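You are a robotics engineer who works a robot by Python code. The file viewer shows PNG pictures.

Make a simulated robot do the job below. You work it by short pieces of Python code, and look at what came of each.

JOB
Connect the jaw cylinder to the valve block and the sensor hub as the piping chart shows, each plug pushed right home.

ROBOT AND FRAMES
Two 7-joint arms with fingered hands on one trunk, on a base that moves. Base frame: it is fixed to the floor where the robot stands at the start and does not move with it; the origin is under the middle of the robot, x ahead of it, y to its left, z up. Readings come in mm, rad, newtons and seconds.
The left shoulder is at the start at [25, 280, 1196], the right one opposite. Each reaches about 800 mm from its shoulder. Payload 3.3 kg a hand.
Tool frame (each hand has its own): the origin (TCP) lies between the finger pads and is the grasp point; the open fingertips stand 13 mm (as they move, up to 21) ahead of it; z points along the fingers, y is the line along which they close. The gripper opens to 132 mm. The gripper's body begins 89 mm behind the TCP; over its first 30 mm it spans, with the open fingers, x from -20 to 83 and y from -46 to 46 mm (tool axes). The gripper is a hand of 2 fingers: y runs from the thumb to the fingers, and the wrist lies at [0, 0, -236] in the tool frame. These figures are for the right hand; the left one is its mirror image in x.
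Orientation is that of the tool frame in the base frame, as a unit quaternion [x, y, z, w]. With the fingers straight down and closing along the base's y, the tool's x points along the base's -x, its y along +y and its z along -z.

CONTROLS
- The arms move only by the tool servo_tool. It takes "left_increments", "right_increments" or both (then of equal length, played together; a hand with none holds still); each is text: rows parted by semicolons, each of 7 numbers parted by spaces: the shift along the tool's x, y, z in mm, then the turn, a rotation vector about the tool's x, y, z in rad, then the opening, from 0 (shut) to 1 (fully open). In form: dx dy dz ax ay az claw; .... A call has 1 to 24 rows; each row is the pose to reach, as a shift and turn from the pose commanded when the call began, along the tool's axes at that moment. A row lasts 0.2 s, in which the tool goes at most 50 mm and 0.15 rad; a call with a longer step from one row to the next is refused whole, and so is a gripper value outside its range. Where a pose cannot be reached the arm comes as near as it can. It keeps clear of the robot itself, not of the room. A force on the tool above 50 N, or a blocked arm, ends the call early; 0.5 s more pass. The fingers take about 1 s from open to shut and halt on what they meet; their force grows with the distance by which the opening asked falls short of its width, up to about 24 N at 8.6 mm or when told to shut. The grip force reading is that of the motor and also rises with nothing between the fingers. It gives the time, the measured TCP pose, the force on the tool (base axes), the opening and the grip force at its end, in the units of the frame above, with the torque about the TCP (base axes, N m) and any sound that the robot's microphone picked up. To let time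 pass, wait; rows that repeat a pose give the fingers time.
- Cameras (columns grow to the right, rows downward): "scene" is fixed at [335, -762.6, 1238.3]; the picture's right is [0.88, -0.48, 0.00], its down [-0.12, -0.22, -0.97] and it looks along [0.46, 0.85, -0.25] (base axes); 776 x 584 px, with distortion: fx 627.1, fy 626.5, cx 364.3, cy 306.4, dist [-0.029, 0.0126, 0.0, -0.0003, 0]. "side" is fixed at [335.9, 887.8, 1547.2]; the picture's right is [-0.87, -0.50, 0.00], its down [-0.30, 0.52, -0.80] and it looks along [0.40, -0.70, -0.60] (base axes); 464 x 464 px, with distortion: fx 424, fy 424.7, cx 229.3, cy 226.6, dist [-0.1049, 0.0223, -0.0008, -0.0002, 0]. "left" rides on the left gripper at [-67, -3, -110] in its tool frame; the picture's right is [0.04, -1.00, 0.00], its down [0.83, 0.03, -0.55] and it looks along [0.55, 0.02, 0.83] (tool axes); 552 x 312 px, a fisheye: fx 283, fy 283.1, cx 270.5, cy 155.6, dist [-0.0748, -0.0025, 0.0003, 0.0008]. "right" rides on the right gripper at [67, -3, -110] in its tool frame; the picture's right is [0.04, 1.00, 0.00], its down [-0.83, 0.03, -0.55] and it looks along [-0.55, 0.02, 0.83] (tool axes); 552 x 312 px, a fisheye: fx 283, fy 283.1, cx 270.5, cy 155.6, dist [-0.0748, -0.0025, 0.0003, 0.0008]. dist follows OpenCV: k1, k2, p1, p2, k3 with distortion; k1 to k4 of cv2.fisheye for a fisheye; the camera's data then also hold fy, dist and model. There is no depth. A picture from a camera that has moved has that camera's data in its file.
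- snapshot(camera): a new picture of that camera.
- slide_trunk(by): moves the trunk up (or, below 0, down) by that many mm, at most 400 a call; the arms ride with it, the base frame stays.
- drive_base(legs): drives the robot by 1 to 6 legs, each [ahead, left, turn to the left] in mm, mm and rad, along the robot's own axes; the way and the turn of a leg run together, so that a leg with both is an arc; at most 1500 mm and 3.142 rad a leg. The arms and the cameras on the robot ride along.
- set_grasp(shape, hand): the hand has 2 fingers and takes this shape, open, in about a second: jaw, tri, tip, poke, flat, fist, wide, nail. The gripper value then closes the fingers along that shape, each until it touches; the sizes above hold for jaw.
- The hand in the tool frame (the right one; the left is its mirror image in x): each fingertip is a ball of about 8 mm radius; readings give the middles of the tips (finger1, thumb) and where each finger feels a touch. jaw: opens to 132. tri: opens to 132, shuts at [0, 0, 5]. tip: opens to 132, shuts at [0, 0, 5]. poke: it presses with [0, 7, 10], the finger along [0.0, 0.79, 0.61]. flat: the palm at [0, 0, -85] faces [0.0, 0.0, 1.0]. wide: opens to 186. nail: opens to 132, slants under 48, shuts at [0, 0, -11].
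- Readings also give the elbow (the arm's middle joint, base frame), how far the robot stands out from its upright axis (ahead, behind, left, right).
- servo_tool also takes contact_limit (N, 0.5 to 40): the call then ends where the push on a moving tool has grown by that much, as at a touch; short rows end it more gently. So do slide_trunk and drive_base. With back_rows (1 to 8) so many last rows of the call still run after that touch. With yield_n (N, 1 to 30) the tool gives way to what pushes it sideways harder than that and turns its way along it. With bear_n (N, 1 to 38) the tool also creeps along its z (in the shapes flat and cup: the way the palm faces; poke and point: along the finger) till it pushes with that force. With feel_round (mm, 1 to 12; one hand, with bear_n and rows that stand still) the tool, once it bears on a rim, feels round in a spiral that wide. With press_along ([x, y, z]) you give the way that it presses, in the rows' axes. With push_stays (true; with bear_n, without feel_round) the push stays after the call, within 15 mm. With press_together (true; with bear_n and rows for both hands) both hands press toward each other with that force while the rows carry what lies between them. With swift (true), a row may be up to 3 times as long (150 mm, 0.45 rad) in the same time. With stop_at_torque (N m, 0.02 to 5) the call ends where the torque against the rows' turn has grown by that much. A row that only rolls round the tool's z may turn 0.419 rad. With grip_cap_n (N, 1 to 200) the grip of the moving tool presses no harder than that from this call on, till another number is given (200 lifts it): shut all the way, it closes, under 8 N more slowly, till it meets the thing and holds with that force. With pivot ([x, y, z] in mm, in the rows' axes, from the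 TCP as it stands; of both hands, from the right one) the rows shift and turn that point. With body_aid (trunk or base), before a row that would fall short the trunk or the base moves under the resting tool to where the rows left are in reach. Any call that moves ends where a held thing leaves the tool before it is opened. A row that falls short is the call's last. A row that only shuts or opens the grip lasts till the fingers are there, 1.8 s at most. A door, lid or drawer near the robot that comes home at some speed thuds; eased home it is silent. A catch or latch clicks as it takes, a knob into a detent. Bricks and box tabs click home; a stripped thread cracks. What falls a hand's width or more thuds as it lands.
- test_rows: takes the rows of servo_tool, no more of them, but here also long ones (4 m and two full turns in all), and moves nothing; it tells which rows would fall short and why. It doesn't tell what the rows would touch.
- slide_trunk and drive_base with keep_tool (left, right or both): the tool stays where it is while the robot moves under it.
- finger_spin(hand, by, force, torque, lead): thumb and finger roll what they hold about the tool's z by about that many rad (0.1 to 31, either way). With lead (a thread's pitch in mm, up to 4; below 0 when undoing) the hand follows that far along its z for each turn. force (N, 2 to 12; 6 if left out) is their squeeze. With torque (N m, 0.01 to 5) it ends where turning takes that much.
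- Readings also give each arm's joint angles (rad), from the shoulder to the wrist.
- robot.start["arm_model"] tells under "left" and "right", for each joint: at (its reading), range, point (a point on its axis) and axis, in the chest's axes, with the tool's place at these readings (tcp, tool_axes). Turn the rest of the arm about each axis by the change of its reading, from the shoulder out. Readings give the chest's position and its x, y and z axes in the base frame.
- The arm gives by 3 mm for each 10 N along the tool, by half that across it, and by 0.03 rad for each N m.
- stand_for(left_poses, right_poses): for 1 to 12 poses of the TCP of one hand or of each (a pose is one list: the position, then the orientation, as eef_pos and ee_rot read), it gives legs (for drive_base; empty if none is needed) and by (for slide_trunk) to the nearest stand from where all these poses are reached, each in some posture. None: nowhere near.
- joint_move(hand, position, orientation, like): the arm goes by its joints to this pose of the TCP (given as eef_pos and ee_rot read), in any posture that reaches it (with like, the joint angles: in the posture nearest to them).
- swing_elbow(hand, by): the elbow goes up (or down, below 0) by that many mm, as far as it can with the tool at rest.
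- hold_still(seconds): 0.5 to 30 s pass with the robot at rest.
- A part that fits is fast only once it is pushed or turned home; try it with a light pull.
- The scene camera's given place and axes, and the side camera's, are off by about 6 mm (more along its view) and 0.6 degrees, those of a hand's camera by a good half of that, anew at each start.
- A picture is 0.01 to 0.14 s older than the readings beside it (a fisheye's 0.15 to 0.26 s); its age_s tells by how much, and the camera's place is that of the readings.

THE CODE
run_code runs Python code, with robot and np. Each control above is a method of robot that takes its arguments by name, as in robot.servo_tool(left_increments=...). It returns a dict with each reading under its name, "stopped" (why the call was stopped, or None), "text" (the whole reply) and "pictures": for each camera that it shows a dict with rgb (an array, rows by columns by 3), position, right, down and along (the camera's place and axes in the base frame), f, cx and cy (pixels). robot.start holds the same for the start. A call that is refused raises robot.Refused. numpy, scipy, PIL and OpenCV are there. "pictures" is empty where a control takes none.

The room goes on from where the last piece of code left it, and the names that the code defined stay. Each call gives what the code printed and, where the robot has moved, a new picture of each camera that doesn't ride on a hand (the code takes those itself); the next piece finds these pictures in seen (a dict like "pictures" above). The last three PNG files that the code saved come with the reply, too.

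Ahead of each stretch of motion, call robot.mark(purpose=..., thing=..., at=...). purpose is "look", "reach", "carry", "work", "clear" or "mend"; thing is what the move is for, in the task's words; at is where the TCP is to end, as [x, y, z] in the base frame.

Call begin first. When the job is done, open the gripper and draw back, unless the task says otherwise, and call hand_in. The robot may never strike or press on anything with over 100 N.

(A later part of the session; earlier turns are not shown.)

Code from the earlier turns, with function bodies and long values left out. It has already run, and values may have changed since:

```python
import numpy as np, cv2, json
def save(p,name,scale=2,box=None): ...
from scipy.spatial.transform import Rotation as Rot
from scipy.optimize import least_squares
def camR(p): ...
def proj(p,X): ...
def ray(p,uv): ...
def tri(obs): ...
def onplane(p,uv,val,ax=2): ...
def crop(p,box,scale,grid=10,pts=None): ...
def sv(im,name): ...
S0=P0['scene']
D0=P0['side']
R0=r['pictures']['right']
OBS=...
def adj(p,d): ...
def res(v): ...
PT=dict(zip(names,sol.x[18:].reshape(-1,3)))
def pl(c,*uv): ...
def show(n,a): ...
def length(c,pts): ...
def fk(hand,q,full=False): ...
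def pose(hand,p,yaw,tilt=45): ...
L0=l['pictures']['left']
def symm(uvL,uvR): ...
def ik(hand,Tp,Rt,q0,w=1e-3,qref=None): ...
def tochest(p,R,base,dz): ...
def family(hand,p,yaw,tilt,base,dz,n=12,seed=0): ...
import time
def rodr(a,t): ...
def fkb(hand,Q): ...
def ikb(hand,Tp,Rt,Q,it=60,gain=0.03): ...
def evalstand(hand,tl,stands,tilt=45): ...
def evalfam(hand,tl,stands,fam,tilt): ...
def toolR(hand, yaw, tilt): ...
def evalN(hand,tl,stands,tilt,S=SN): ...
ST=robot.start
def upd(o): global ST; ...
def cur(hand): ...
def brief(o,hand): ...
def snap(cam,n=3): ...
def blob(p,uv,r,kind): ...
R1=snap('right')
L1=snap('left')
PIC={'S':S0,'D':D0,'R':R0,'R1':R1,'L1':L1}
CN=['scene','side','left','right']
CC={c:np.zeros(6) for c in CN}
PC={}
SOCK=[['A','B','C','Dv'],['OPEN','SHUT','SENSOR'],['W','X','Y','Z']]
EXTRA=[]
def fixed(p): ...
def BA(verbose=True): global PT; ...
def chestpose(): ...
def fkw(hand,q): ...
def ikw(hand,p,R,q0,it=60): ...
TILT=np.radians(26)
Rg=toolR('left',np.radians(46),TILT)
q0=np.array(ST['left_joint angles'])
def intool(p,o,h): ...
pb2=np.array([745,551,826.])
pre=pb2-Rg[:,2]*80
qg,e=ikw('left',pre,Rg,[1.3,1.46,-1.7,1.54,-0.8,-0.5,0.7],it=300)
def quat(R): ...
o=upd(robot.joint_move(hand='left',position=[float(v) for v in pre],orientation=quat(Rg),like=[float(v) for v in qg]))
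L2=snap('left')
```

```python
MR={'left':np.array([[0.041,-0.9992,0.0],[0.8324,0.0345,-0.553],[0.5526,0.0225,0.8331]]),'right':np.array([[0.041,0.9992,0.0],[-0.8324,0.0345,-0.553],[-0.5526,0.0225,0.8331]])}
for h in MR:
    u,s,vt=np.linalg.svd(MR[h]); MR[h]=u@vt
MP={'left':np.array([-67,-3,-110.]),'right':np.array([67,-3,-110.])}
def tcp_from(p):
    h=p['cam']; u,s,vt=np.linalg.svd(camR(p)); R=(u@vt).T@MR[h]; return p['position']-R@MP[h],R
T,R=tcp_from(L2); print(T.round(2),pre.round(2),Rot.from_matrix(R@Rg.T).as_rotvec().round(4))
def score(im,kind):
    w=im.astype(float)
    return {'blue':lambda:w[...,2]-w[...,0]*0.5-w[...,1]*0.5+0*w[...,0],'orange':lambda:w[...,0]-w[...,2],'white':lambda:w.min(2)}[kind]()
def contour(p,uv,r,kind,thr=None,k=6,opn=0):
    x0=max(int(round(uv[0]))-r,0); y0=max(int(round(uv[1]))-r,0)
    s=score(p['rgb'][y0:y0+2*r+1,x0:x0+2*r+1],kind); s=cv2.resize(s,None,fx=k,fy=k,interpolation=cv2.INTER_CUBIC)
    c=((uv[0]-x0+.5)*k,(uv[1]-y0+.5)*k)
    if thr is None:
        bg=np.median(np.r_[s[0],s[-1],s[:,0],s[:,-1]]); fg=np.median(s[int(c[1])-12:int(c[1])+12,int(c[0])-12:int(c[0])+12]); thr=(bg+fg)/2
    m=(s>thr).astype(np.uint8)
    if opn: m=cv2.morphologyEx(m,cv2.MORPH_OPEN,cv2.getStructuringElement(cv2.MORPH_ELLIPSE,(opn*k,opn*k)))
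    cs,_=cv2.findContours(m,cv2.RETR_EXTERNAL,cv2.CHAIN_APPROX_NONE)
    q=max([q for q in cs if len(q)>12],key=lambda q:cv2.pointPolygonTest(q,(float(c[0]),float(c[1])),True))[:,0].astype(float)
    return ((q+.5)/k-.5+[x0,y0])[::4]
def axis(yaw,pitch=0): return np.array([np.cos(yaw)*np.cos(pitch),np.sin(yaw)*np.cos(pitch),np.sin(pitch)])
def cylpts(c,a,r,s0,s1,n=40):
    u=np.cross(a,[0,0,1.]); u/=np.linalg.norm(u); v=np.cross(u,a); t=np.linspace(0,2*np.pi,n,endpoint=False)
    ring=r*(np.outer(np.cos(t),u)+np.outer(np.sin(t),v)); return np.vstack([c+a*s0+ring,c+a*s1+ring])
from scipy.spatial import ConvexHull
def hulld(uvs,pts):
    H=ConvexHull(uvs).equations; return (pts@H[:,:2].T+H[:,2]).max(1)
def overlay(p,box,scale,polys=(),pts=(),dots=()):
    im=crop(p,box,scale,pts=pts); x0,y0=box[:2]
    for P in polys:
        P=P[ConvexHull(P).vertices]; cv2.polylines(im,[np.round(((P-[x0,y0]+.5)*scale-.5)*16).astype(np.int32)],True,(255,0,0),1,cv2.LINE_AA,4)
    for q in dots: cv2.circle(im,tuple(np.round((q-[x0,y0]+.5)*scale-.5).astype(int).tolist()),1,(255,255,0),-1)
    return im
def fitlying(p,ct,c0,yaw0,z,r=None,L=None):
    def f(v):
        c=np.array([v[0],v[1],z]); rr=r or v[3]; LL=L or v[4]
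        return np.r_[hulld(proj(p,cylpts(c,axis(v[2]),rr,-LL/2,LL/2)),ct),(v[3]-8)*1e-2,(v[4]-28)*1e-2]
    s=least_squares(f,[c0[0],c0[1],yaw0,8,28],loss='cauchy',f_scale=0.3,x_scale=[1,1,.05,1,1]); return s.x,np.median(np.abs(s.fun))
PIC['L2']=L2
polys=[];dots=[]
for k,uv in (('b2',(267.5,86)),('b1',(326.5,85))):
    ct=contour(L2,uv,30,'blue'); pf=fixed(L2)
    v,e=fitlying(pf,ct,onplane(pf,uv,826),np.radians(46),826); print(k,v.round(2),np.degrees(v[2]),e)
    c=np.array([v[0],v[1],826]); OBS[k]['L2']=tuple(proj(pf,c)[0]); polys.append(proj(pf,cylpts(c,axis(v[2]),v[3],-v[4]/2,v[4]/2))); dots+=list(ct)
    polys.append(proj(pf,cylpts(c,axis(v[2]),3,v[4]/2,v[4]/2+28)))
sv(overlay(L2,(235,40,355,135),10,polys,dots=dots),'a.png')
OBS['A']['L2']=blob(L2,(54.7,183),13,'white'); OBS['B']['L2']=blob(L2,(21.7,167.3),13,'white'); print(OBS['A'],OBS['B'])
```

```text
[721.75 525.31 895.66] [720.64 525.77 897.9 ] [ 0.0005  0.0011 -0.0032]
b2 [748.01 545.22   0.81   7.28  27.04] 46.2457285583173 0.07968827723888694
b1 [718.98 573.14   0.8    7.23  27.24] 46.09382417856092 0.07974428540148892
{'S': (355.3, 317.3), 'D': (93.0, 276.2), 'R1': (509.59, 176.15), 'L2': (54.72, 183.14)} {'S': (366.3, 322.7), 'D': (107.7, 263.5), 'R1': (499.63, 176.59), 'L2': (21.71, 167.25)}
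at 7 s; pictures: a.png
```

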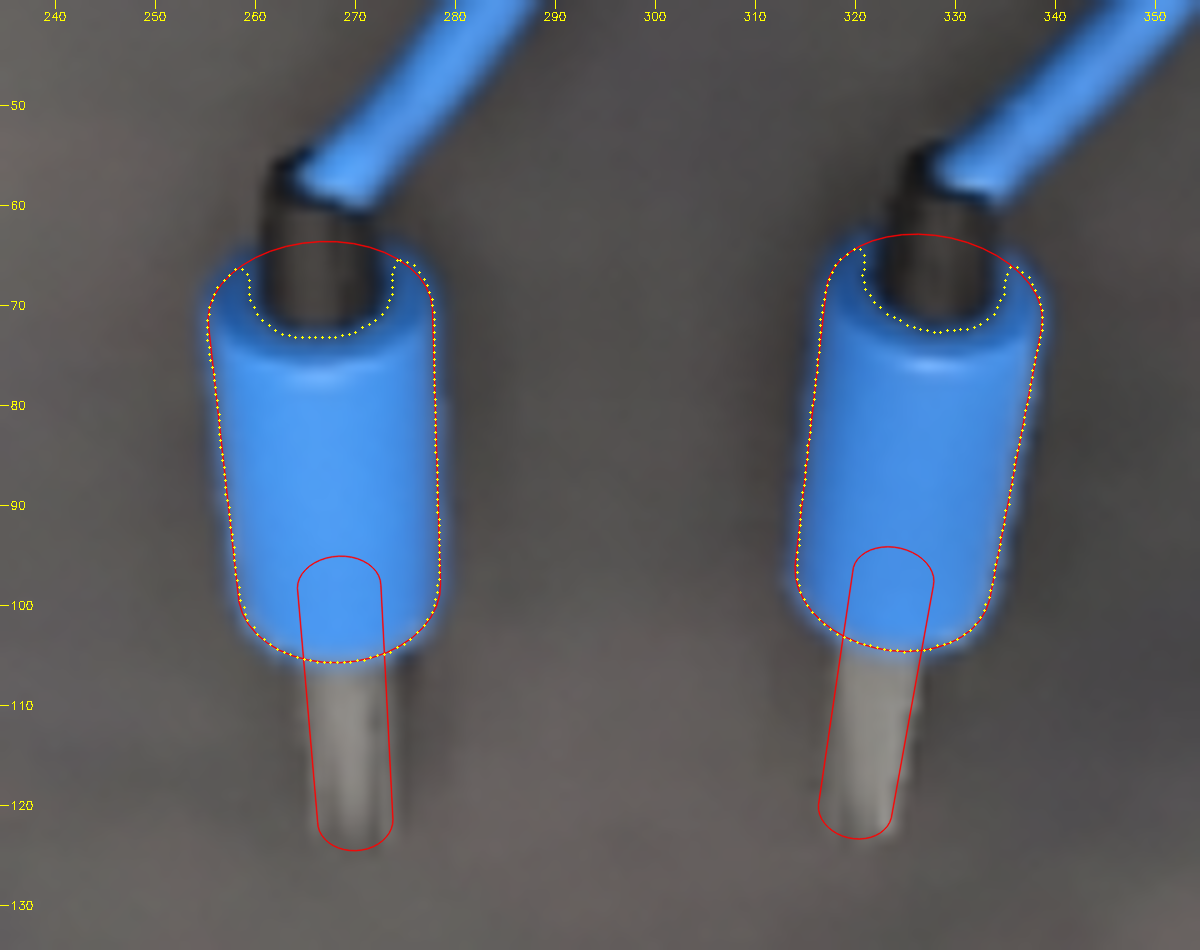

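```python
PSIG={'R':np.array([4,4,4,.003,.003,.003])}
DEFSIG=np.array([.6,.6,.6,.0015,.0015,.0015])
def BA(verbose=True,show=None):
    global PT
    names=[k for k in OBS if len(OBS[k])>=1]
    for k in names:
        if k not in PT: PT[k]=tri([(fixed(PIC[c]),uv) for c,uv in OBS[k].items()])[0]
    hp=[c for c in PIC if PIC[c]['cam'] in('left','right')]
    n0=24+6*len(hp); bypic={c:[i for i,k in enumerate(names) if c in OBS[k]] for c in PIC}
    UV={c:np.array([OBS[names[i]][c] for i in bypic[c]]) for c in PIC}
    sg=np.array([PSIG.get(c,DEFSIG) for c in hp])
    def res(v,detail=False):
        X=v[n0:].reshape(-1,3); out=[]; D={}
        for c,p in PIC.items():
            if not bypic[c]: continue
            d=v[6*CN.index(p['cam']):][:6].copy()
            if c in hp: d+=v[24+6*hp.index(c):][:6]
            e=proj(adj(p,d),X[bypic[c]])-UV[c]; D[c]=e
            out.append(e.ravel()/0.25)
        for i,c in enumerate(CN):
            s=0.55 if i>1 else 1
            out+= [v[6*i:6*i+3]/(np.array([3.5,3.5,5])*s),v[6*i+3:6*i+6]/(0.007*s)]
        out.append((v[24:n0].reshape(-1,6)/sg).ravel())
        P=dict(zip(names,X))
        z=np.array([P[k][2] for k in names if k[0] in 'wob' and k[1].isdigit() and '_' not in k]); out.append((z-z.mean())/0.3)
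        for g in SOCK:
            a=np.array([P[k] for k in g]); out.append((a[:,2]-a[:,2].mean())/0.15); out.append(np.diff(a,2,axis=0).ravel()/0.15)
        for f in EXTRA: out.append(np.atleast_1d(f(P)))
        if detail: return D
        return np.concatenate(out)
    v0=np.r_[np.concatenate([CC[c] for c in CN]),np.concatenate([PC.get(c,np.zeros(6)) for c in hp]),np.array([PT[k] for k in names]).ravel()]
    s=least_squares(res,v0,loss='soft_l1',f_scale=2.0,x_scale='jac',max_nfev=25)
    for i,c in enumerate(CN): CC[c]=s.x[6*i:6*i+6]
    for i,c in enumerate(hp): PC[c]=s.x[24+6*i:30+6*i]
    PT.update(dict(zip(names,s.x[n0:].reshape(-1,3))))
    cov=np.linalg.pinv(s.jac.T@s.jac); sd=np.sqrt(np.diag(cov))
    if verbose:
        print('cost',round(s.cost,1),'n',len(s.fun)-len(v0))
        for i,c in enumerate(CN): print(c,CC[c][:3].round(2),(CC[c][3:]*1000).round(1),'sd',sd[6*i:6*i+3].round(1),(1000*sd[6*i+3:6*i+6]).round(1))
        D=res(s.x,True); print({c:round(float(np.abs(e).max()),2) for c,e in D.items()})
        print({c:(PC[c][:3].round(1).tolist(),(PC[c][3:]*1000).round(1).tolist()) for c in hp[-4:]})
        for i,k in enumerate(names):
            if show is None or k in show: print(' ',k,PT[k].round(1),sd[n0+3*i:n0+3*i+3].round(1))
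BA()
```

```text
cost 40.8 n 115
scene [ 1.15 -8.38 -2.47] [ 0.2 -0.   1.2] sd [2.3 2.7 3.3] [1.8 1.9 2.7]
side [-7.07  7.14 10.25] [-0.1 -5.4 -2.4] sd [2.9 3.1 2.7] [2.3 2.6 2.6]
left [-1.55  1.03  5.99] [ 0.6 -0.8  5.7] sd [1.1 1.6 1.8] [3.3 2.2 2.2]
right [-3.09 -1.75 -5.27] [ 6.5 -3.   3.1] sd [1.5 1.6 2.2] [3.3 2.1 2.1]
{'S': 0.38, 'D': 0.31, 'R': 0.51, 'R1': 0.52, 'L1': 0.19, 'L2': 0.23}
{'R': ([-1.3, 3.6, 5.5], [3.1, -1.3, 0.8]), 'R1': ([-0.2, -0.2, -0.3], [0.1, -0.1, 0.2]), 'L1': ([-0.1, 0.0, 0.1], [0.2, -0.2, 1.3]), 'L2': ([-0.0, 0.1, 0.1], [-0.2, 0.1, -0.5])}
  A [962.2 429.8 870.6] [1.4 1.  2.3]
  B [962.7 379.9 870.6] [1.3 0.9 2.3]
  C [963.1 330.1 870.6] [1.3 0.9 2.3]
  Dv [963.6 280.2 870.6] [1.3 1.  2.3]
  OPEN [965.   75.4 870.6] [1.4 1.1 2.4]
  SHUT [965.5  15.4 870.6] [1.4 1.2 2.4]
  SENSOR [966.  -44.6 870.6] [1.5 1.3 2.4]
  W [ 968.  -248.7  870.5] [1.7 1.7 2.4]
  X [ 968.4 -298.6  870.5] [1.8 1.8 2.4]
  Y [ 968.8 -348.4  870.5] [1.8 1.9 2.4]
  Z [ 969.2 -398.3  870.5] [1.9 2.  2.4]
  w1 [732.9  70.  830. ] [1.1 1.  2.3]
  w2 [771.3  65.1 829.7] [1.2 0.9 2.3]
  o1 [ 739.2 -173.6  829.8] [1.4 1.4 2.3]
  o2 [ 771.6 -152.7  829.9] [1.4 1.4 2.3]
  b1 [717.8 572.7 830. ] [1.2 1.1 2.3]
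  b2 [746.1 545.6 829.8] [1.2 1.  2.3]
at 7 s; pictures: none, as the robot has not moved
```

```python
def toolcam(p,corr=True):
    h=p['cam']; q=dict(p); q['position']=MP[h].copy(); q['right'],q['down'],q['along']=MR[h]
    return adj(q,CC[h]) if corr else q
def sphere(c,r,n=400):
    i=np.arange(n)+.5; ph=np.arccos(1-2*i/n); th=np.pi*(1+5**.5)*i
    return np.array(c)+r*np.stack([np.cos(th)*np.sin(ph),np.sin(th)*np.sin(ph),np.cos(ph)],1)
def bright(p,g=0.6):
    q=dict(p); q['rgb']=(255*(p['rgb']/255.)**g).astype(np.uint8); return q
tips=ST['left_fingertips']
ims=[]
for corr in (False,True):
    tc=toolcam(L1,corr); polys=[proj(tc,sphere(t,8)) for t in tips]
    ims.append(np.hstack([overlay(bright(L1),(95,115,160,175),9,polys),overlay(bright(L1),(392,110,457,170),9,polys)]))
sv(np.vstack(ims),'a.png')
```

```text
at 7 s; pictures: a.png
```

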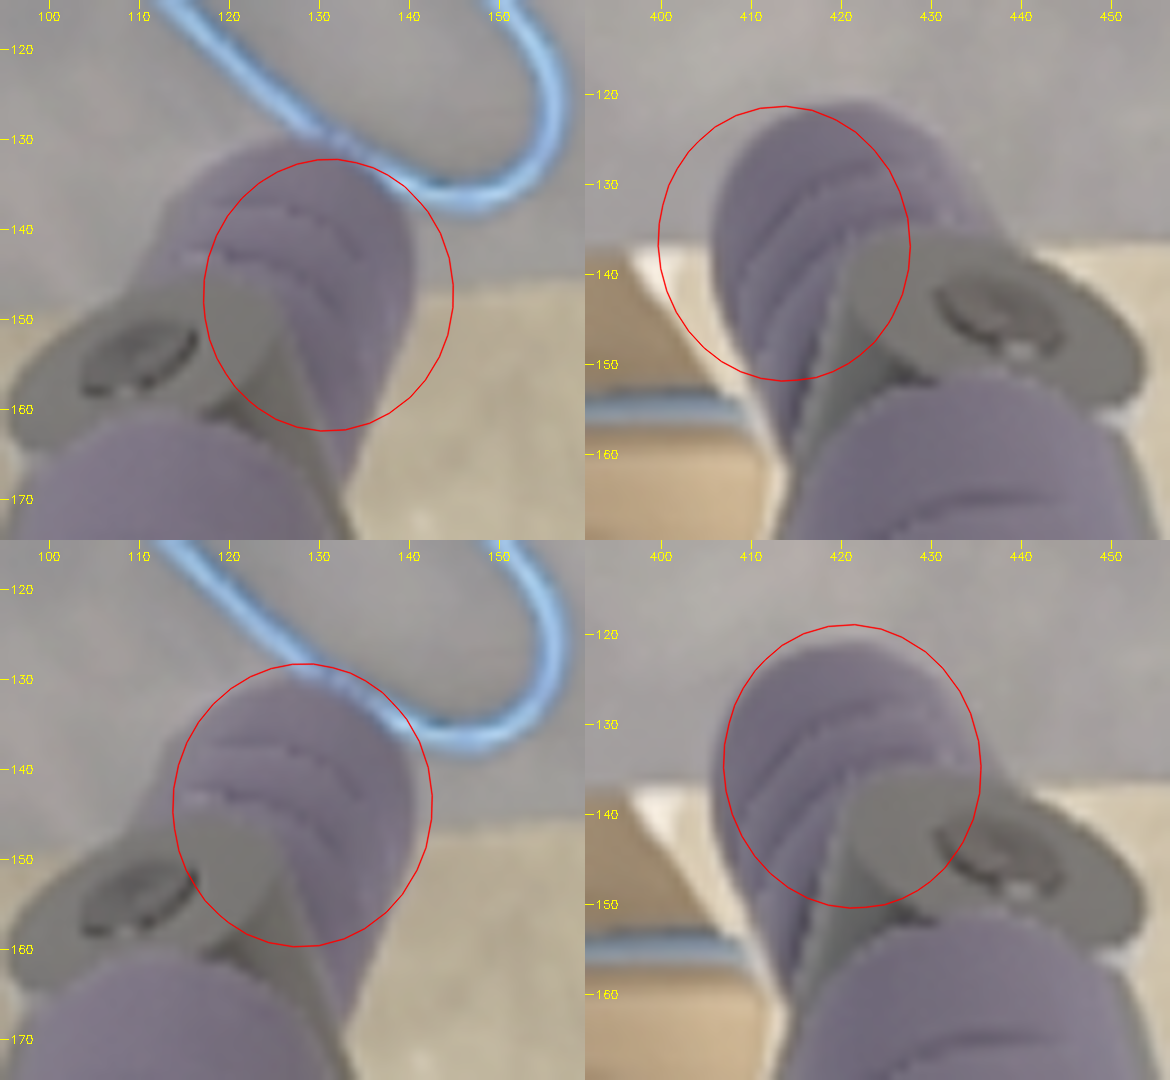

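```python
tc=toolcam(L1,True); print(proj(tc,tips))
TIPOBS=[('left',L1,np.array(tips),proj(tc,tips)+np.array([[-1.6,1.8],[-1.3,1.8]]))]
tipsR=ST['right_fingertips']; tc=toolcam(R1,True); polys=[proj(tc,sphere(t,8)) for t in tipsR]; print(proj(tc,tipsR))
sv(np.hstack([overlay(bright(R1,1),(105,105,170,165),9,polys),overlay(bright(R1,1),(378,115,443,175),9,polys)]),'a.png')
```

```text
[[128.01405949 143.98035857]
 [421.3205057  134.64991499]]
[[409.07941917 148.94448293]
 [136.33622139 138.5854039 ]]
at 7 s; pictures: a.png
```

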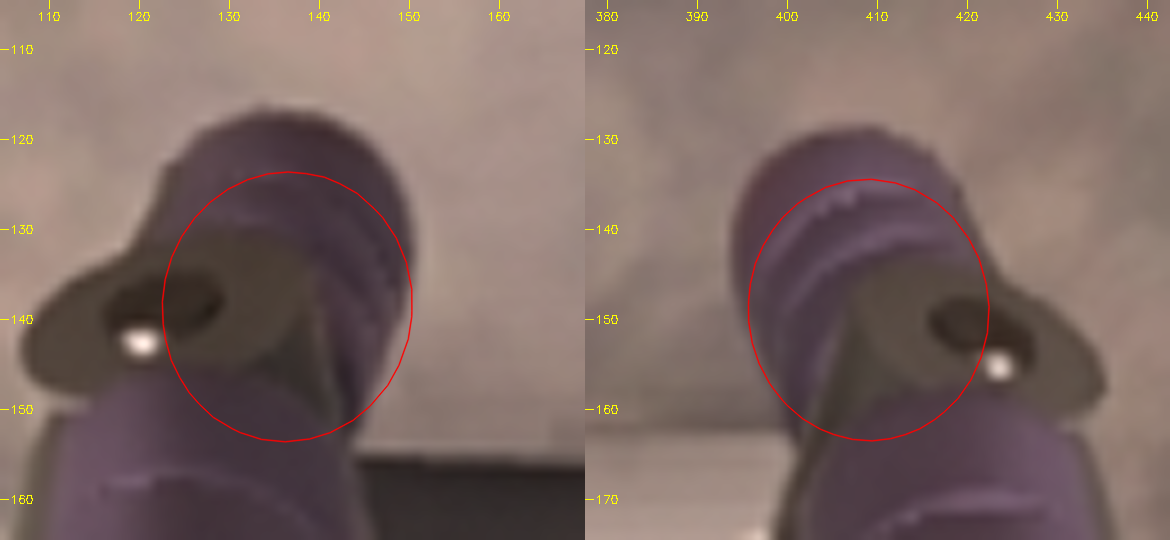

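```python
NOMT=np.array([[0,73.7,4.6],[0,-74.8,4.9]])
TIPOBS=[('left',NOMT,np.array([[126.4,145.8],[420.0,136.4]])),('right',NOMT,np.array([[407.2,143.0],[136.6,131.6]]))]
TC0={'left':toolcam(L1,False),'right':toolcam(R1,False)}
def BA(verbose=True,show=None):
    global PT
    names=[k for k in OBS if len(OBS[k])>=1]
    for k in names:
        if k not in PT: PT[k]=tri([(fixed(PIC[c]),uv) for c,uv in OBS[k].items()])[0]
    hp=[c for c in PIC if PIC[c]['cam'] in('left','right')]
    n0=24+6*len(hp); bypic={c:[i for i,k in enumerate(names) if c in OBS[k]] for c in PIC}
    UV={c:np.array([OBS[names[i]][c] for i in bypic[c]]) for c in PIC}
    sg=np.array([PSIG.get(c,DEFSIG) for c in hp])
    def res(v,detail=False):
        X=v[n0:].reshape(-1,3); out=[]; D={}
        for c,p in PIC.items():
            if not bypic[c]: continue
            d=v[6*CN.index(p['cam']):][:6].copy()
            if c in hp: d+=v[24+6*hp.index(c):][:6]
            e=proj(adj(p,d),X[bypic[c]])-UV[c]; D[c]=e
            out.append(e.ravel()/0.25)
        for j,(h,t,uv) in enumerate(TIPOBS):
            e=proj(adj(TC0[h],v[6*CN.index(h):][:6]),t)-uv; D['tip%d'%j]=e; out.append(e.ravel()/1.0)
        for i,c in enumerate(CN):
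            s=0.6 if i>1 else 1
            out+= [v[6*i:6*i+3]/(np.array([4,4,7])*s),v[6*i+3:6*i+6]/(0.007*s)]
        out.append((v[24:n0].reshape(-1,6)/sg).ravel())
        P=dict(zip(names,X))
        z=np.array([P[k][2] for k in names if k[0] in 'wob' and k[1].isdigit() and '_' not in k]); out.append((z-z.mean())/0.3)
        for g in SOCK:
            a=np.array([P[k] for k in g]); out.append((a[:,2]-a[:,2].mean())/0.15); out.append(np.diff(a,2,axis=0).ravel()/0.15)
        for f in EXTRA: out.append(np.atleast_1d(f(P)))
        if detail: return D
        return np.concatenate(out)
    v0=np.r_[np.concatenate([CC[c] for c in CN]),np.concatenate([PC.get(c,np.zeros(6)) for c in hp]),np.array([PT[k] for k in names]).ravel()]
    s=least_squares(res,v0,loss='soft_l1',f_scale=2.0,x_scale='jac',max_nfev=25)
    for i,c in enumerate(CN): CC[c]=s.x[6*i:6*i+6]
    for i,c in enumerate(hp): PC[c]=s.x[24+6*i:30+6*i]
    PT.update(dict(zip(names,s.x[n0:].reshape(-1,3))))
    cov=np.linalg.pinv(s.jac.T@s.jac); sd=np.sqrt(np.diag(cov))
    if verbose:
        print('cost',round(s.cost,1),'n',len(s.fun)-len(v0))
        for i,c in enumerate(CN): print(c,CC[c][:3].round(2),(CC[c][3:]*1000).round(1),'sd',sd[6*i:6*i+3].round(1),(1000*sd[6*i+3:6*i+6]).round(1))
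        D=res(s.x,True); print({c:round(float(np.abs(e).max()),2) for c,e in D.items()})
        print({c:(PC[c][:3].round(1).tolist(),(PC[c][3:]*1000).round(1).tolist()) for c in hp[-4:]})
        for i,k in enumerate(names):
            if show is None or k in show: print(' ',k,PT[k].round(1),sd[n0+3*i:n0+3*i+3].round(1))
BA()
print(tcp_from(L2)[0])
```

```text
cost 42.4 n 123
scene [  3.15 -10.2   -4.12] [1.5 1.6 1.5] sd [2.  2.1 2.6] [1.8 1.7 2.6]
side [-5.42  8.52 11.18] [-1.5 -3.5 -1.3] sd [2.5 3.  2.2] [2.4 2.4 2.6]
left [-1.07 -0.25  5.89] [ 2.  -1.6  7.2] sd [0.6 0.6 0.7] [2.9 2.  2. ]
right [-2.6   1.39 -6.18] [ 4.6 -2.7  5.3] sd [0.6 0.6 0.8] [3.1 2.1 1.8]
{'S': 0.35, 'D': 0.37, 'R': 0.56, 'R1': 0.69, 'L1': 0.2, 'L2': 0.26, 'tip0': 1.04, 'tip1': 1.08}
{'R': ([-1.9, 1.6, 5.6], [3.9, -1.1, 0.4]), 'R1': ([-0.4, -0.8, 0.2], [-0.9, 0.2, 0.5]), 'L1': ([-0.3, 0.2, -0.1], [0.5, -0.3, 1.9]), 'L2': ([-0.2, 0.5, 0.1], [0.3, 0.5, -0.6])}
  A [962.  430.  870.6] [1.1 0.9 1.1]
  B [962.6 380.1 870.5] [1.  0.8 1.1]
  C [963.1 330.3 870.5] [1.  0.8 1.1]
  Dv [963.7 280.4 870.5] [1.  0.8 1.1]
  OPEN [965.7  75.6 870.7] [1.1 0.8 1.1]
  SHUT [966.4  15.7 870.7] [1.1 0.8 1.1]
  SENSOR [967.1 -44.3 870.8] [1.2 0.8 1.1]
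  W [ 969.7 -248.8  870.8] [1.4 1.1 1.1]
  X [ 970.2 -298.8  870.8] [1.5 1.2 1.1]
  Y [ 970.7 -348.7  870.8] [1.5 1.3 1.1]
  Z [ 971.2 -398.7  870.8] [1.6 1.5 1.1]
  w1 [733.4  69.9 830.2] [0.8 0.6 1.1]
  w2 [771.8  65.2 829.8] [0.9 0.6 1.1]
  o1 [ 740.2 -173.9  830. ] [1.1 0.9 1.1]
  o2 [ 772.6 -152.9  830. ] [1.1 0.8 1.1]
  b1 [717.1 572.3 830. ] [0.8 1.  1.1]
  b2 [745.4 545.4 829.9] [0.9 0.9 1.1]
[721.75435249 525.30681668 895.6566362 ]
at 7 s; pictures: none, as the robot has not moved
```

```python
from scipy.spatial.transform import Slerp
from scipy.interpolate import CubicSpline, PchipInterpolator
def rowstr(base,poses,claws):
    T0,R0_=base; rows=[]
    for (p,R),c in zip(poses,claws):
        d=R0_.T@(np.array(p)-T0); a=Rot.from_matrix(R0_.T@R).as_rotvec()
        rows.append('%.2f %.2f %.2f %.4f %.4f %.4f %.4f'%(*d,*a,c))
    return '; '.join(rows)
def path(base,wps,step=35,rstep=0.125,n=None,ease=0.35):
    # smooth path through waypoints [(p,R),...], eased at both ends
    P=[np.array(base[0],float)]+[np.array(w[0],float) for w in wps]; Rs=Rot.from_matrix([base[1]]+[w[1] for w in wps])
    cost=[max(np.linalg.norm(P[i+1]-P[i])/step,(Rs[i].inv()*Rs[i+1]).magnitude()/rstep,1e-3) for i in range(len(wps))]
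    s=np.r_[0,np.cumsum(cost)]; sp=PchipInterpolator(s,np.array(P)) if len(wps)>1 else (lambda t: P[0]+(P[1]-P[0])*t/s[-1]); sl=Slerp(s,Rs)
    N=n or max(2,int(np.ceil(s[-1]))+1)
    while True:
        w=np.ones(N); 
        if N>=3: w[0]=0.55; w[-1]=0.4
        if N>=7: w[-2]=0.75
        u=np.clip(np.cumsum(w)/w.sum()*s[-1],0,s[-1])
        out=[(sp(t),sl(t).as_matrix()) for t in u]; allp=[base]+out
        if all(np.linalg.norm(allp[i+1][0]-allp[i][0])<48 and Rot.from_matrix(allp[i][1].T@allp[i+1][1]).magnitude()<0.147 for i in range(N)): return out
        N+=1
CLAW={'left':1.0,'right':1.0}
def move(hand,base,wps,claw=None,step=35,rstep=0.125,n=None,test=False,quiet=False,clawfrac=0.7,hold=0,**kw):
    ps=path(base,wps,step,rstep,n); ps+= [ps[-1]]*hold; c0=CLAW[hand]; c1=c0 if claw is None else claw; N=len(ps)
    cl=[c0+(c1-c0)*min(1,(i+1)/max(1,N*clawfrac)) for i in range(N)]
    txt=rowstr(base,ps,cl)
    if test:
        o=robot.test_rows(**{hand+'_increments':txt}); print(N,'rows:',o['text']); return o
    o=upd(robot.servo_tool(**{hand+'_increments':txt},**kw)); CLAW[hand]=c1
    if not quiet: print(N,'rows'); brief(o,hand)
    return o
def tipmid(hand): return np.mean(ST[hand+'_fingertips'],0)
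ZP=829.9; RP=7.6
pf=fixed(L2); ct=contour(L2,(267.5,86),30,'blue'); v,e=fitlying(pf,ct,PT['b2'],np.radians(46),ZP); print(v)
cb=np.array([v[0],v[1],ZP]); yawb=v[2]
Rg=toolR('left',yawb,TILT); BM=np.array([0,-0.5,5.0])
grasp=cb-axis(yawb)*2.0+np.array([0,0,0.4])-Rg@BM
print(grasp)
o=move('left',tcp_from(L2),[(grasp+[0,0,20]-axis(yawb)*0,Rg)],claw=24/132,n=6)
L3=snap('left'); print(tcp_from(L3)[0]); save(L3,'a.png',2.5)
```

```text
[744.54465258 544.9502216    0.80790378   7.0451285   26.17929827]
[742.00943676 541.57467198 834.79397023]
6 rows
t 9.3 stopped: None
   left_eef_pos: [740.1, 541.4, 858.0]
   left_ee_rot: [0.896, 0.382, 0.207, -0.088]
   left_force: [-0.3, 0.6, -0.5]
   left_torque: [0.01, 0.02, 0.0]
   left_gripper_width: 22.8
   left_grip_force: 0.1
   left_shape: jaw
   left_fingertips: [[-0.2, 17.8, 4.9], [0.4, -19.2, 3.6]]
   left_joint angles: [1.728, 1.424, -1.953, 1.618, -1.059, -0.372, 0.953]
   left_elbow: [455.0, 476.1, 1190.7]
   left joints allow a turn about the tool's z of: [4.014, -2.094]
   robot x, y, heading: [362.7, -91.7, 0.002]
[740.83880072 539.71714861 858.21825789]
at 9 s; pictures: scene, side, a.png
```

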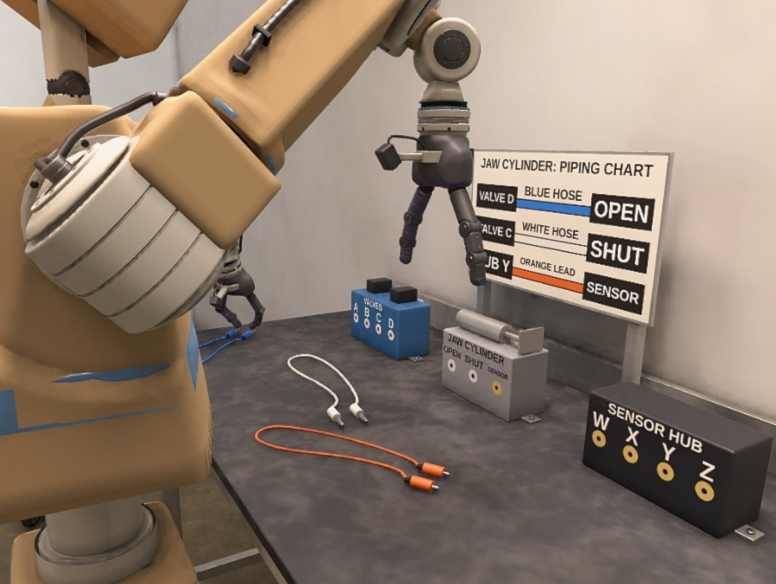

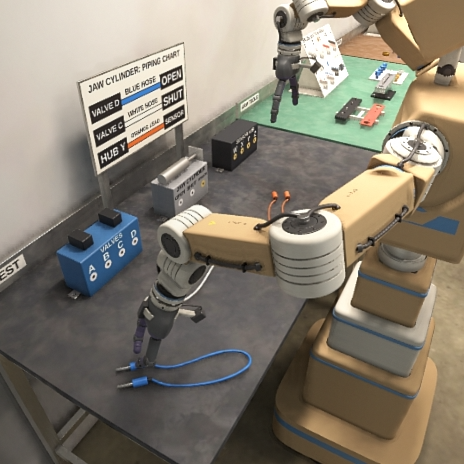

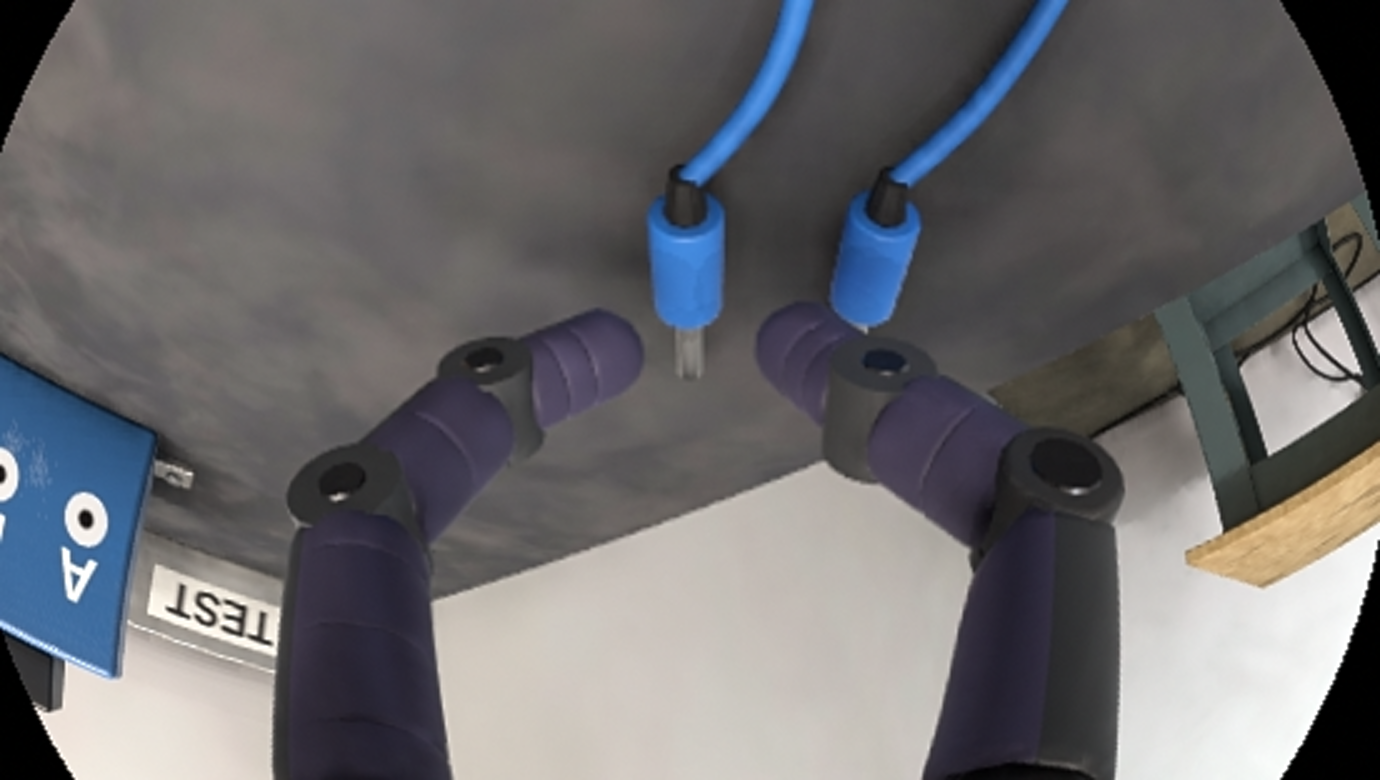

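```python
tc=toolcam(L3)
for n,uv,x in [('dipL',(193.3,142.8),-10),('dipR',(353.3,144.0),-10),('pipL',(136.4,191.6),-11),('pipR',(426,184.4),-11),('edgeL',(175.5,145),-10),('edgeR',(374,148),-10)]:
    print(n,onplane(tc,uv,x,0).round(1))
for n,uv in [('o dipL',(110,155)),('o dipR',(437.5,145))]: print(n,onplane(tc,uv,-10,0).round(1))
PIC['L3']=L3
pf=fixed(L3); polys=[]
for k,uv in (('b2',(274.5,108)),('b1',(350,106))):
    ct=contour(L3,uv,36,'blue',thr=35)
    v,e=fitlying(pf,ct,onplane(pf,uv,ZP),np.radians(46),ZP); print(k,v.round(2),np.degrees(v[2]),e)
    c=np.array([v[0],v[1],ZP]); OBS[k]['L3']=tuple(proj(pf,c)[0]); polys.append(proj(pf,cylpts(c,axis(v[2]),v[3],-v[4]/2,v[4]/2)))
    polys.append(proj(pf,cylpts(c,axis(v[2]),3,v[4]/2,v[4]/2+28)))
polys+=[proj(tc,sphere(t,8)) for t in ST['left_fingertips']]
sv(overlay(bright(L3,0.8),(165,55,385,205),6,polys),'a.png')
sv(np.hstack([crop(seen['scene'],(195,270,285,360),7),crop(seen['side'],(105,305,195,395),7)]),'b.png')
OBS['A']['L3']=blob(L3,(34.3,207.5),14,'white')
```

```text
dipL [-10.   30.3 -13.5]
dipR [-10.  -30.7 -17.6]
pipL [-11.   42.9 -44. ]
pipR [-11.  -49.8 -44.5]
edgeL [-10.   37.6 -14.6]
edgeR [-10.  -38.2 -20.7]
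o dipL [-10.   67.4 -20.2]
o dipR [-10.  -69.1 -19.4]
b2 [744.16 545.43   0.8    7.5   26.91] 46.114561021196266 0.09851761455696817
b1 [715.76 572.65   0.81   7.52  27.1 ] 46.36039282495334 0.12158466514080146
at 9 s; pictures: a.png, b.png
```

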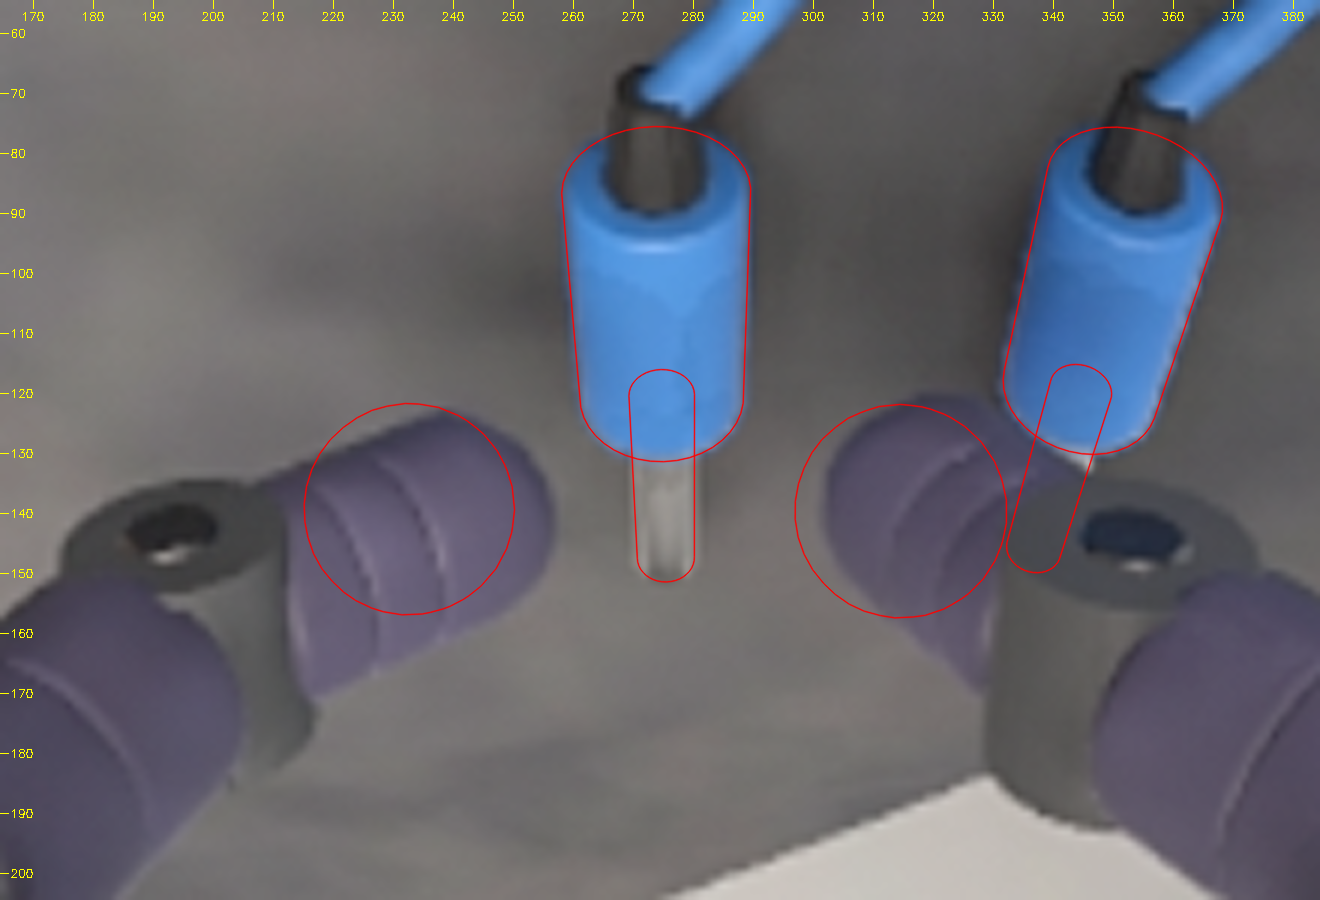

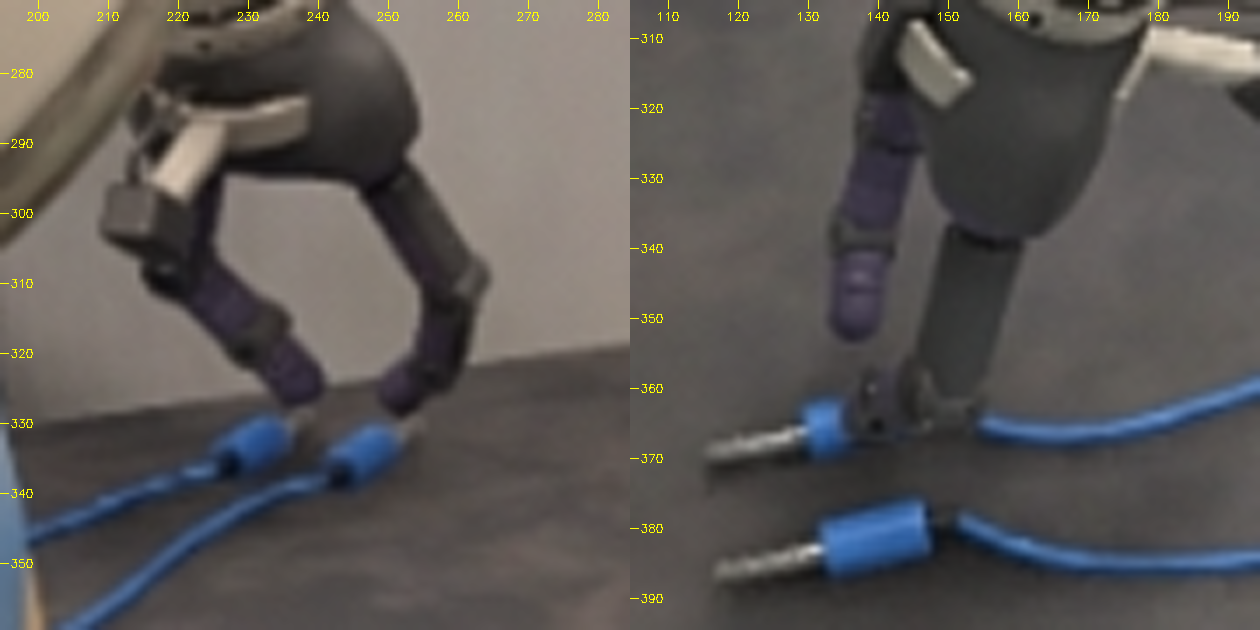

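```python
o=upd(robot.hold_still(seconds=0.5)); brief(o,'left')
L3b=snap('left'); print(tcp_from(L3b)[0],tcp_from(L3)[0], L3b['spread'],L3['spread'])
tc=toolcam(L3b); polys=[proj(tc,sphere(t,8)) for t in ST['left_fingertips']]
sv(overlay(bright(L3b,0.8),(165,55,385,205),6,polys),'a.png')
```

```text
t 9.8 stopped: None
   left_eef_pos: [740.1, 541.4, 857.7]
   left_ee_rot: [0.896, 0.382, 0.206, -0.088]
   left_force: [-0.1, 0.6, -0.8]
   left_mean force: [-0.03, -0.28, 0.0]
   left_torque: [0.07, -0.04, -0.01]
   left_gripper_width: 22.8
   left_grip_force: 0.1
   left_shape: jaw
   left_fingertips: [[0.2, 18.9, 4.8], [-0.5, -20.1, 4.6]]
   left_joint angles: [1.728, 1.424, -1.953, 1.616, -1.059, -0.372, 0.953]
   left_elbow: [455.4, 473.5, 1189.2]
   robot x, y, heading: [362.7, -91.7, 0.002]
[740.81236549 539.7848327  858.05384902] [740.83880072 539.71714861 858.21825789] 0.0 0.0
at 10 s; pictures: scene, side, a.png
```

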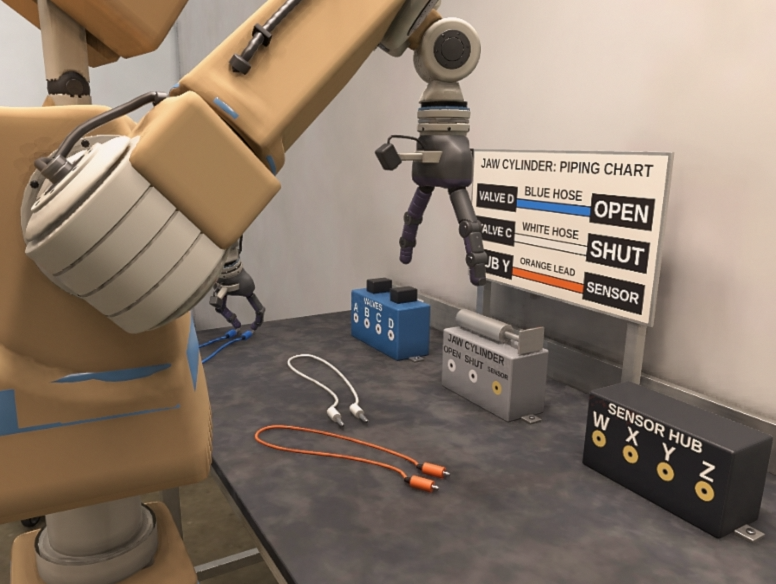

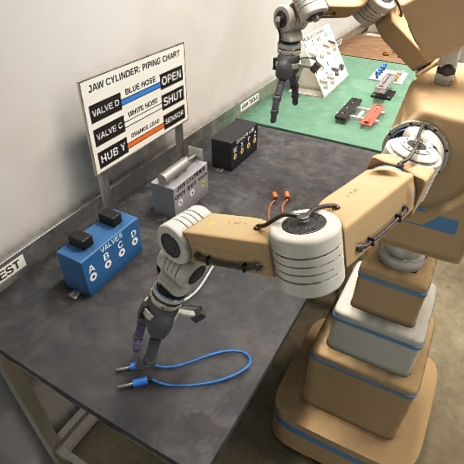

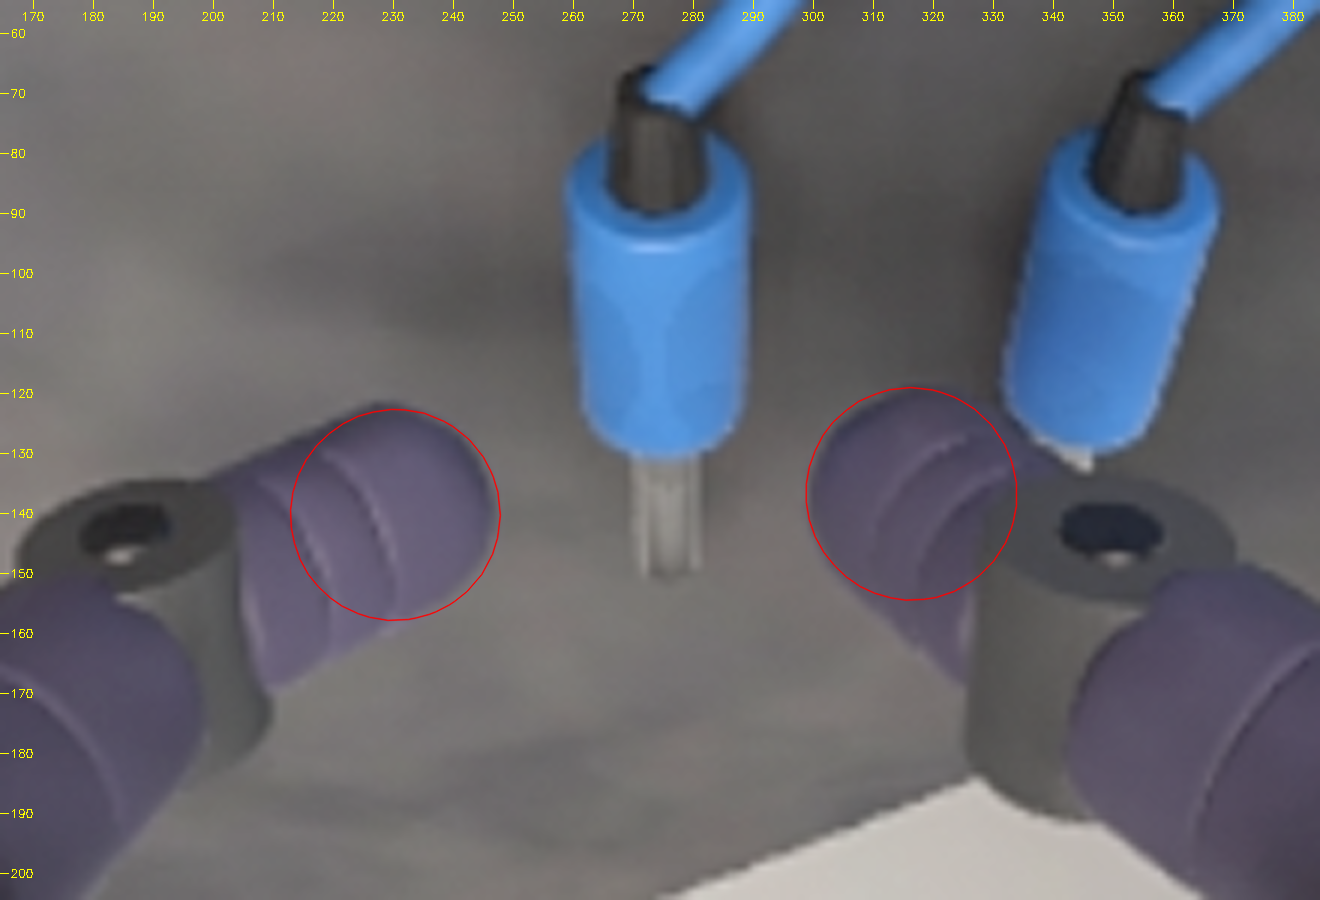

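```python
def look(cam,n=3,wait=0.45):
    time.sleep(wait); return snap(cam,n)
PIC['L3']=L3b; pf=fixed(L3b)
for k,uv in (('b1',(350,106)),('b2',(274.5,108))):
    ct=contour(L3b,uv,36,'blue',thr=35); v,e=fitlying(pf,ct,onplane(pf,uv,ZP),np.radians(46),ZP); print(k,v.round(2),np.degrees(v[2]),e)
    c=np.array([v[0],v[1],ZP]); OBS[k]['L3']=tuple(proj(pf,c)[0])
OBS['A']['L3']=blob(L3b,(34.3,207.5),14,'white')
TIPOBS.append(('left',np.array([[0,18.9,4.8],[0,-20.1,4.7]]),np.array([[229.6,139.2],[316.8,136.6]])))
cb=c; yawb=v[2]; base=tcp_from(L3b); Rg=toolR('left',yawb,TILT); BM=np.array([0,-0.6,4.7])
grasp=cb-axis(yawb)*2.0+np.array([0,0,0.5])-Rg@BM; print(grasp,base[0])
def touchdown(hand,base,grasp,Rg,lim=2.0,above=2.5,below=3.0):
    ps=path(base,[(grasp+[0,0,above],Rg)],step=6)
    ps+=[(grasp+[0,0,z],Rg) for z in np.arange(above-0.7,-below-0.01,-0.7)]
    o=upd(robot.servo_tool(**{hand+'_increments':rowstr(base,ps,[CLAW[hand]]*len(ps))},contact_limit=lim)); brief(o,hand); return o
o=touchdown('left',base,grasp,Rg)
L4=look('left'); print(tcp_from(L4)[0])
tc=toolcam(L4); sv(overlay(bright(L4,0.8),(165,55,385,205),6,[proj(tc,sphere(t,8)) for t in ST['left_fingertips']]),'a.png')
```

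```text
b1 [715.59 572.46   0.81   7.44  26.95] 46.400015143483856 0.1298620122179841
b2 [743.82 545.39   0.8    7.43  26.77] 45.991768820514004 0.10941386309751522
[741.42729593 542.05300933 834.62433202] [740.81236549 539.7848327  858.05384902]
t 12.4 stopped: stopped in row 10 (left hand): the force on the tool changed by as much as was asked; the commanded pose now lies on the row's line, as far along as the tool got
   left_eef_pos: [742.7, 543.3, 836.2]
   left_ee_rot: [0.895, 0.383, 0.21, -0.088]
   left_force: [0.7, -0.1, 1.3]
   left_torque: [-0.01, 0.02, 0.01]
   left_gripper_width: 22.9
   left_grip_force: 0.1
   left_shape: jaw
   left_fingertips: [[0.2, 18.9, 4.8], [0.3, -20.1, 5.3]]
   left_touch: [-, [-5.2, -22.3, 14.7]]
   left_joint angles: [1.656, 1.408, -1.977, 1.587, -0.953, -0.375, 0.935]
   left_elbow: [459.5, 471.6, 1184.2]
   left joints allow a turn about the tool's z of: [4.014, -2.094]
   robot x, y, heading: [362.7, -91.7, 0.002]
   stopped in row 10 (left hand): the force on the tool changed by as much as was asked; the commanded pose now lies on the row's line, as far along as the tool got
[740.60767765 541.57363416 835.63532702]
at 12 s; pictures: scene, side, a.png
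```

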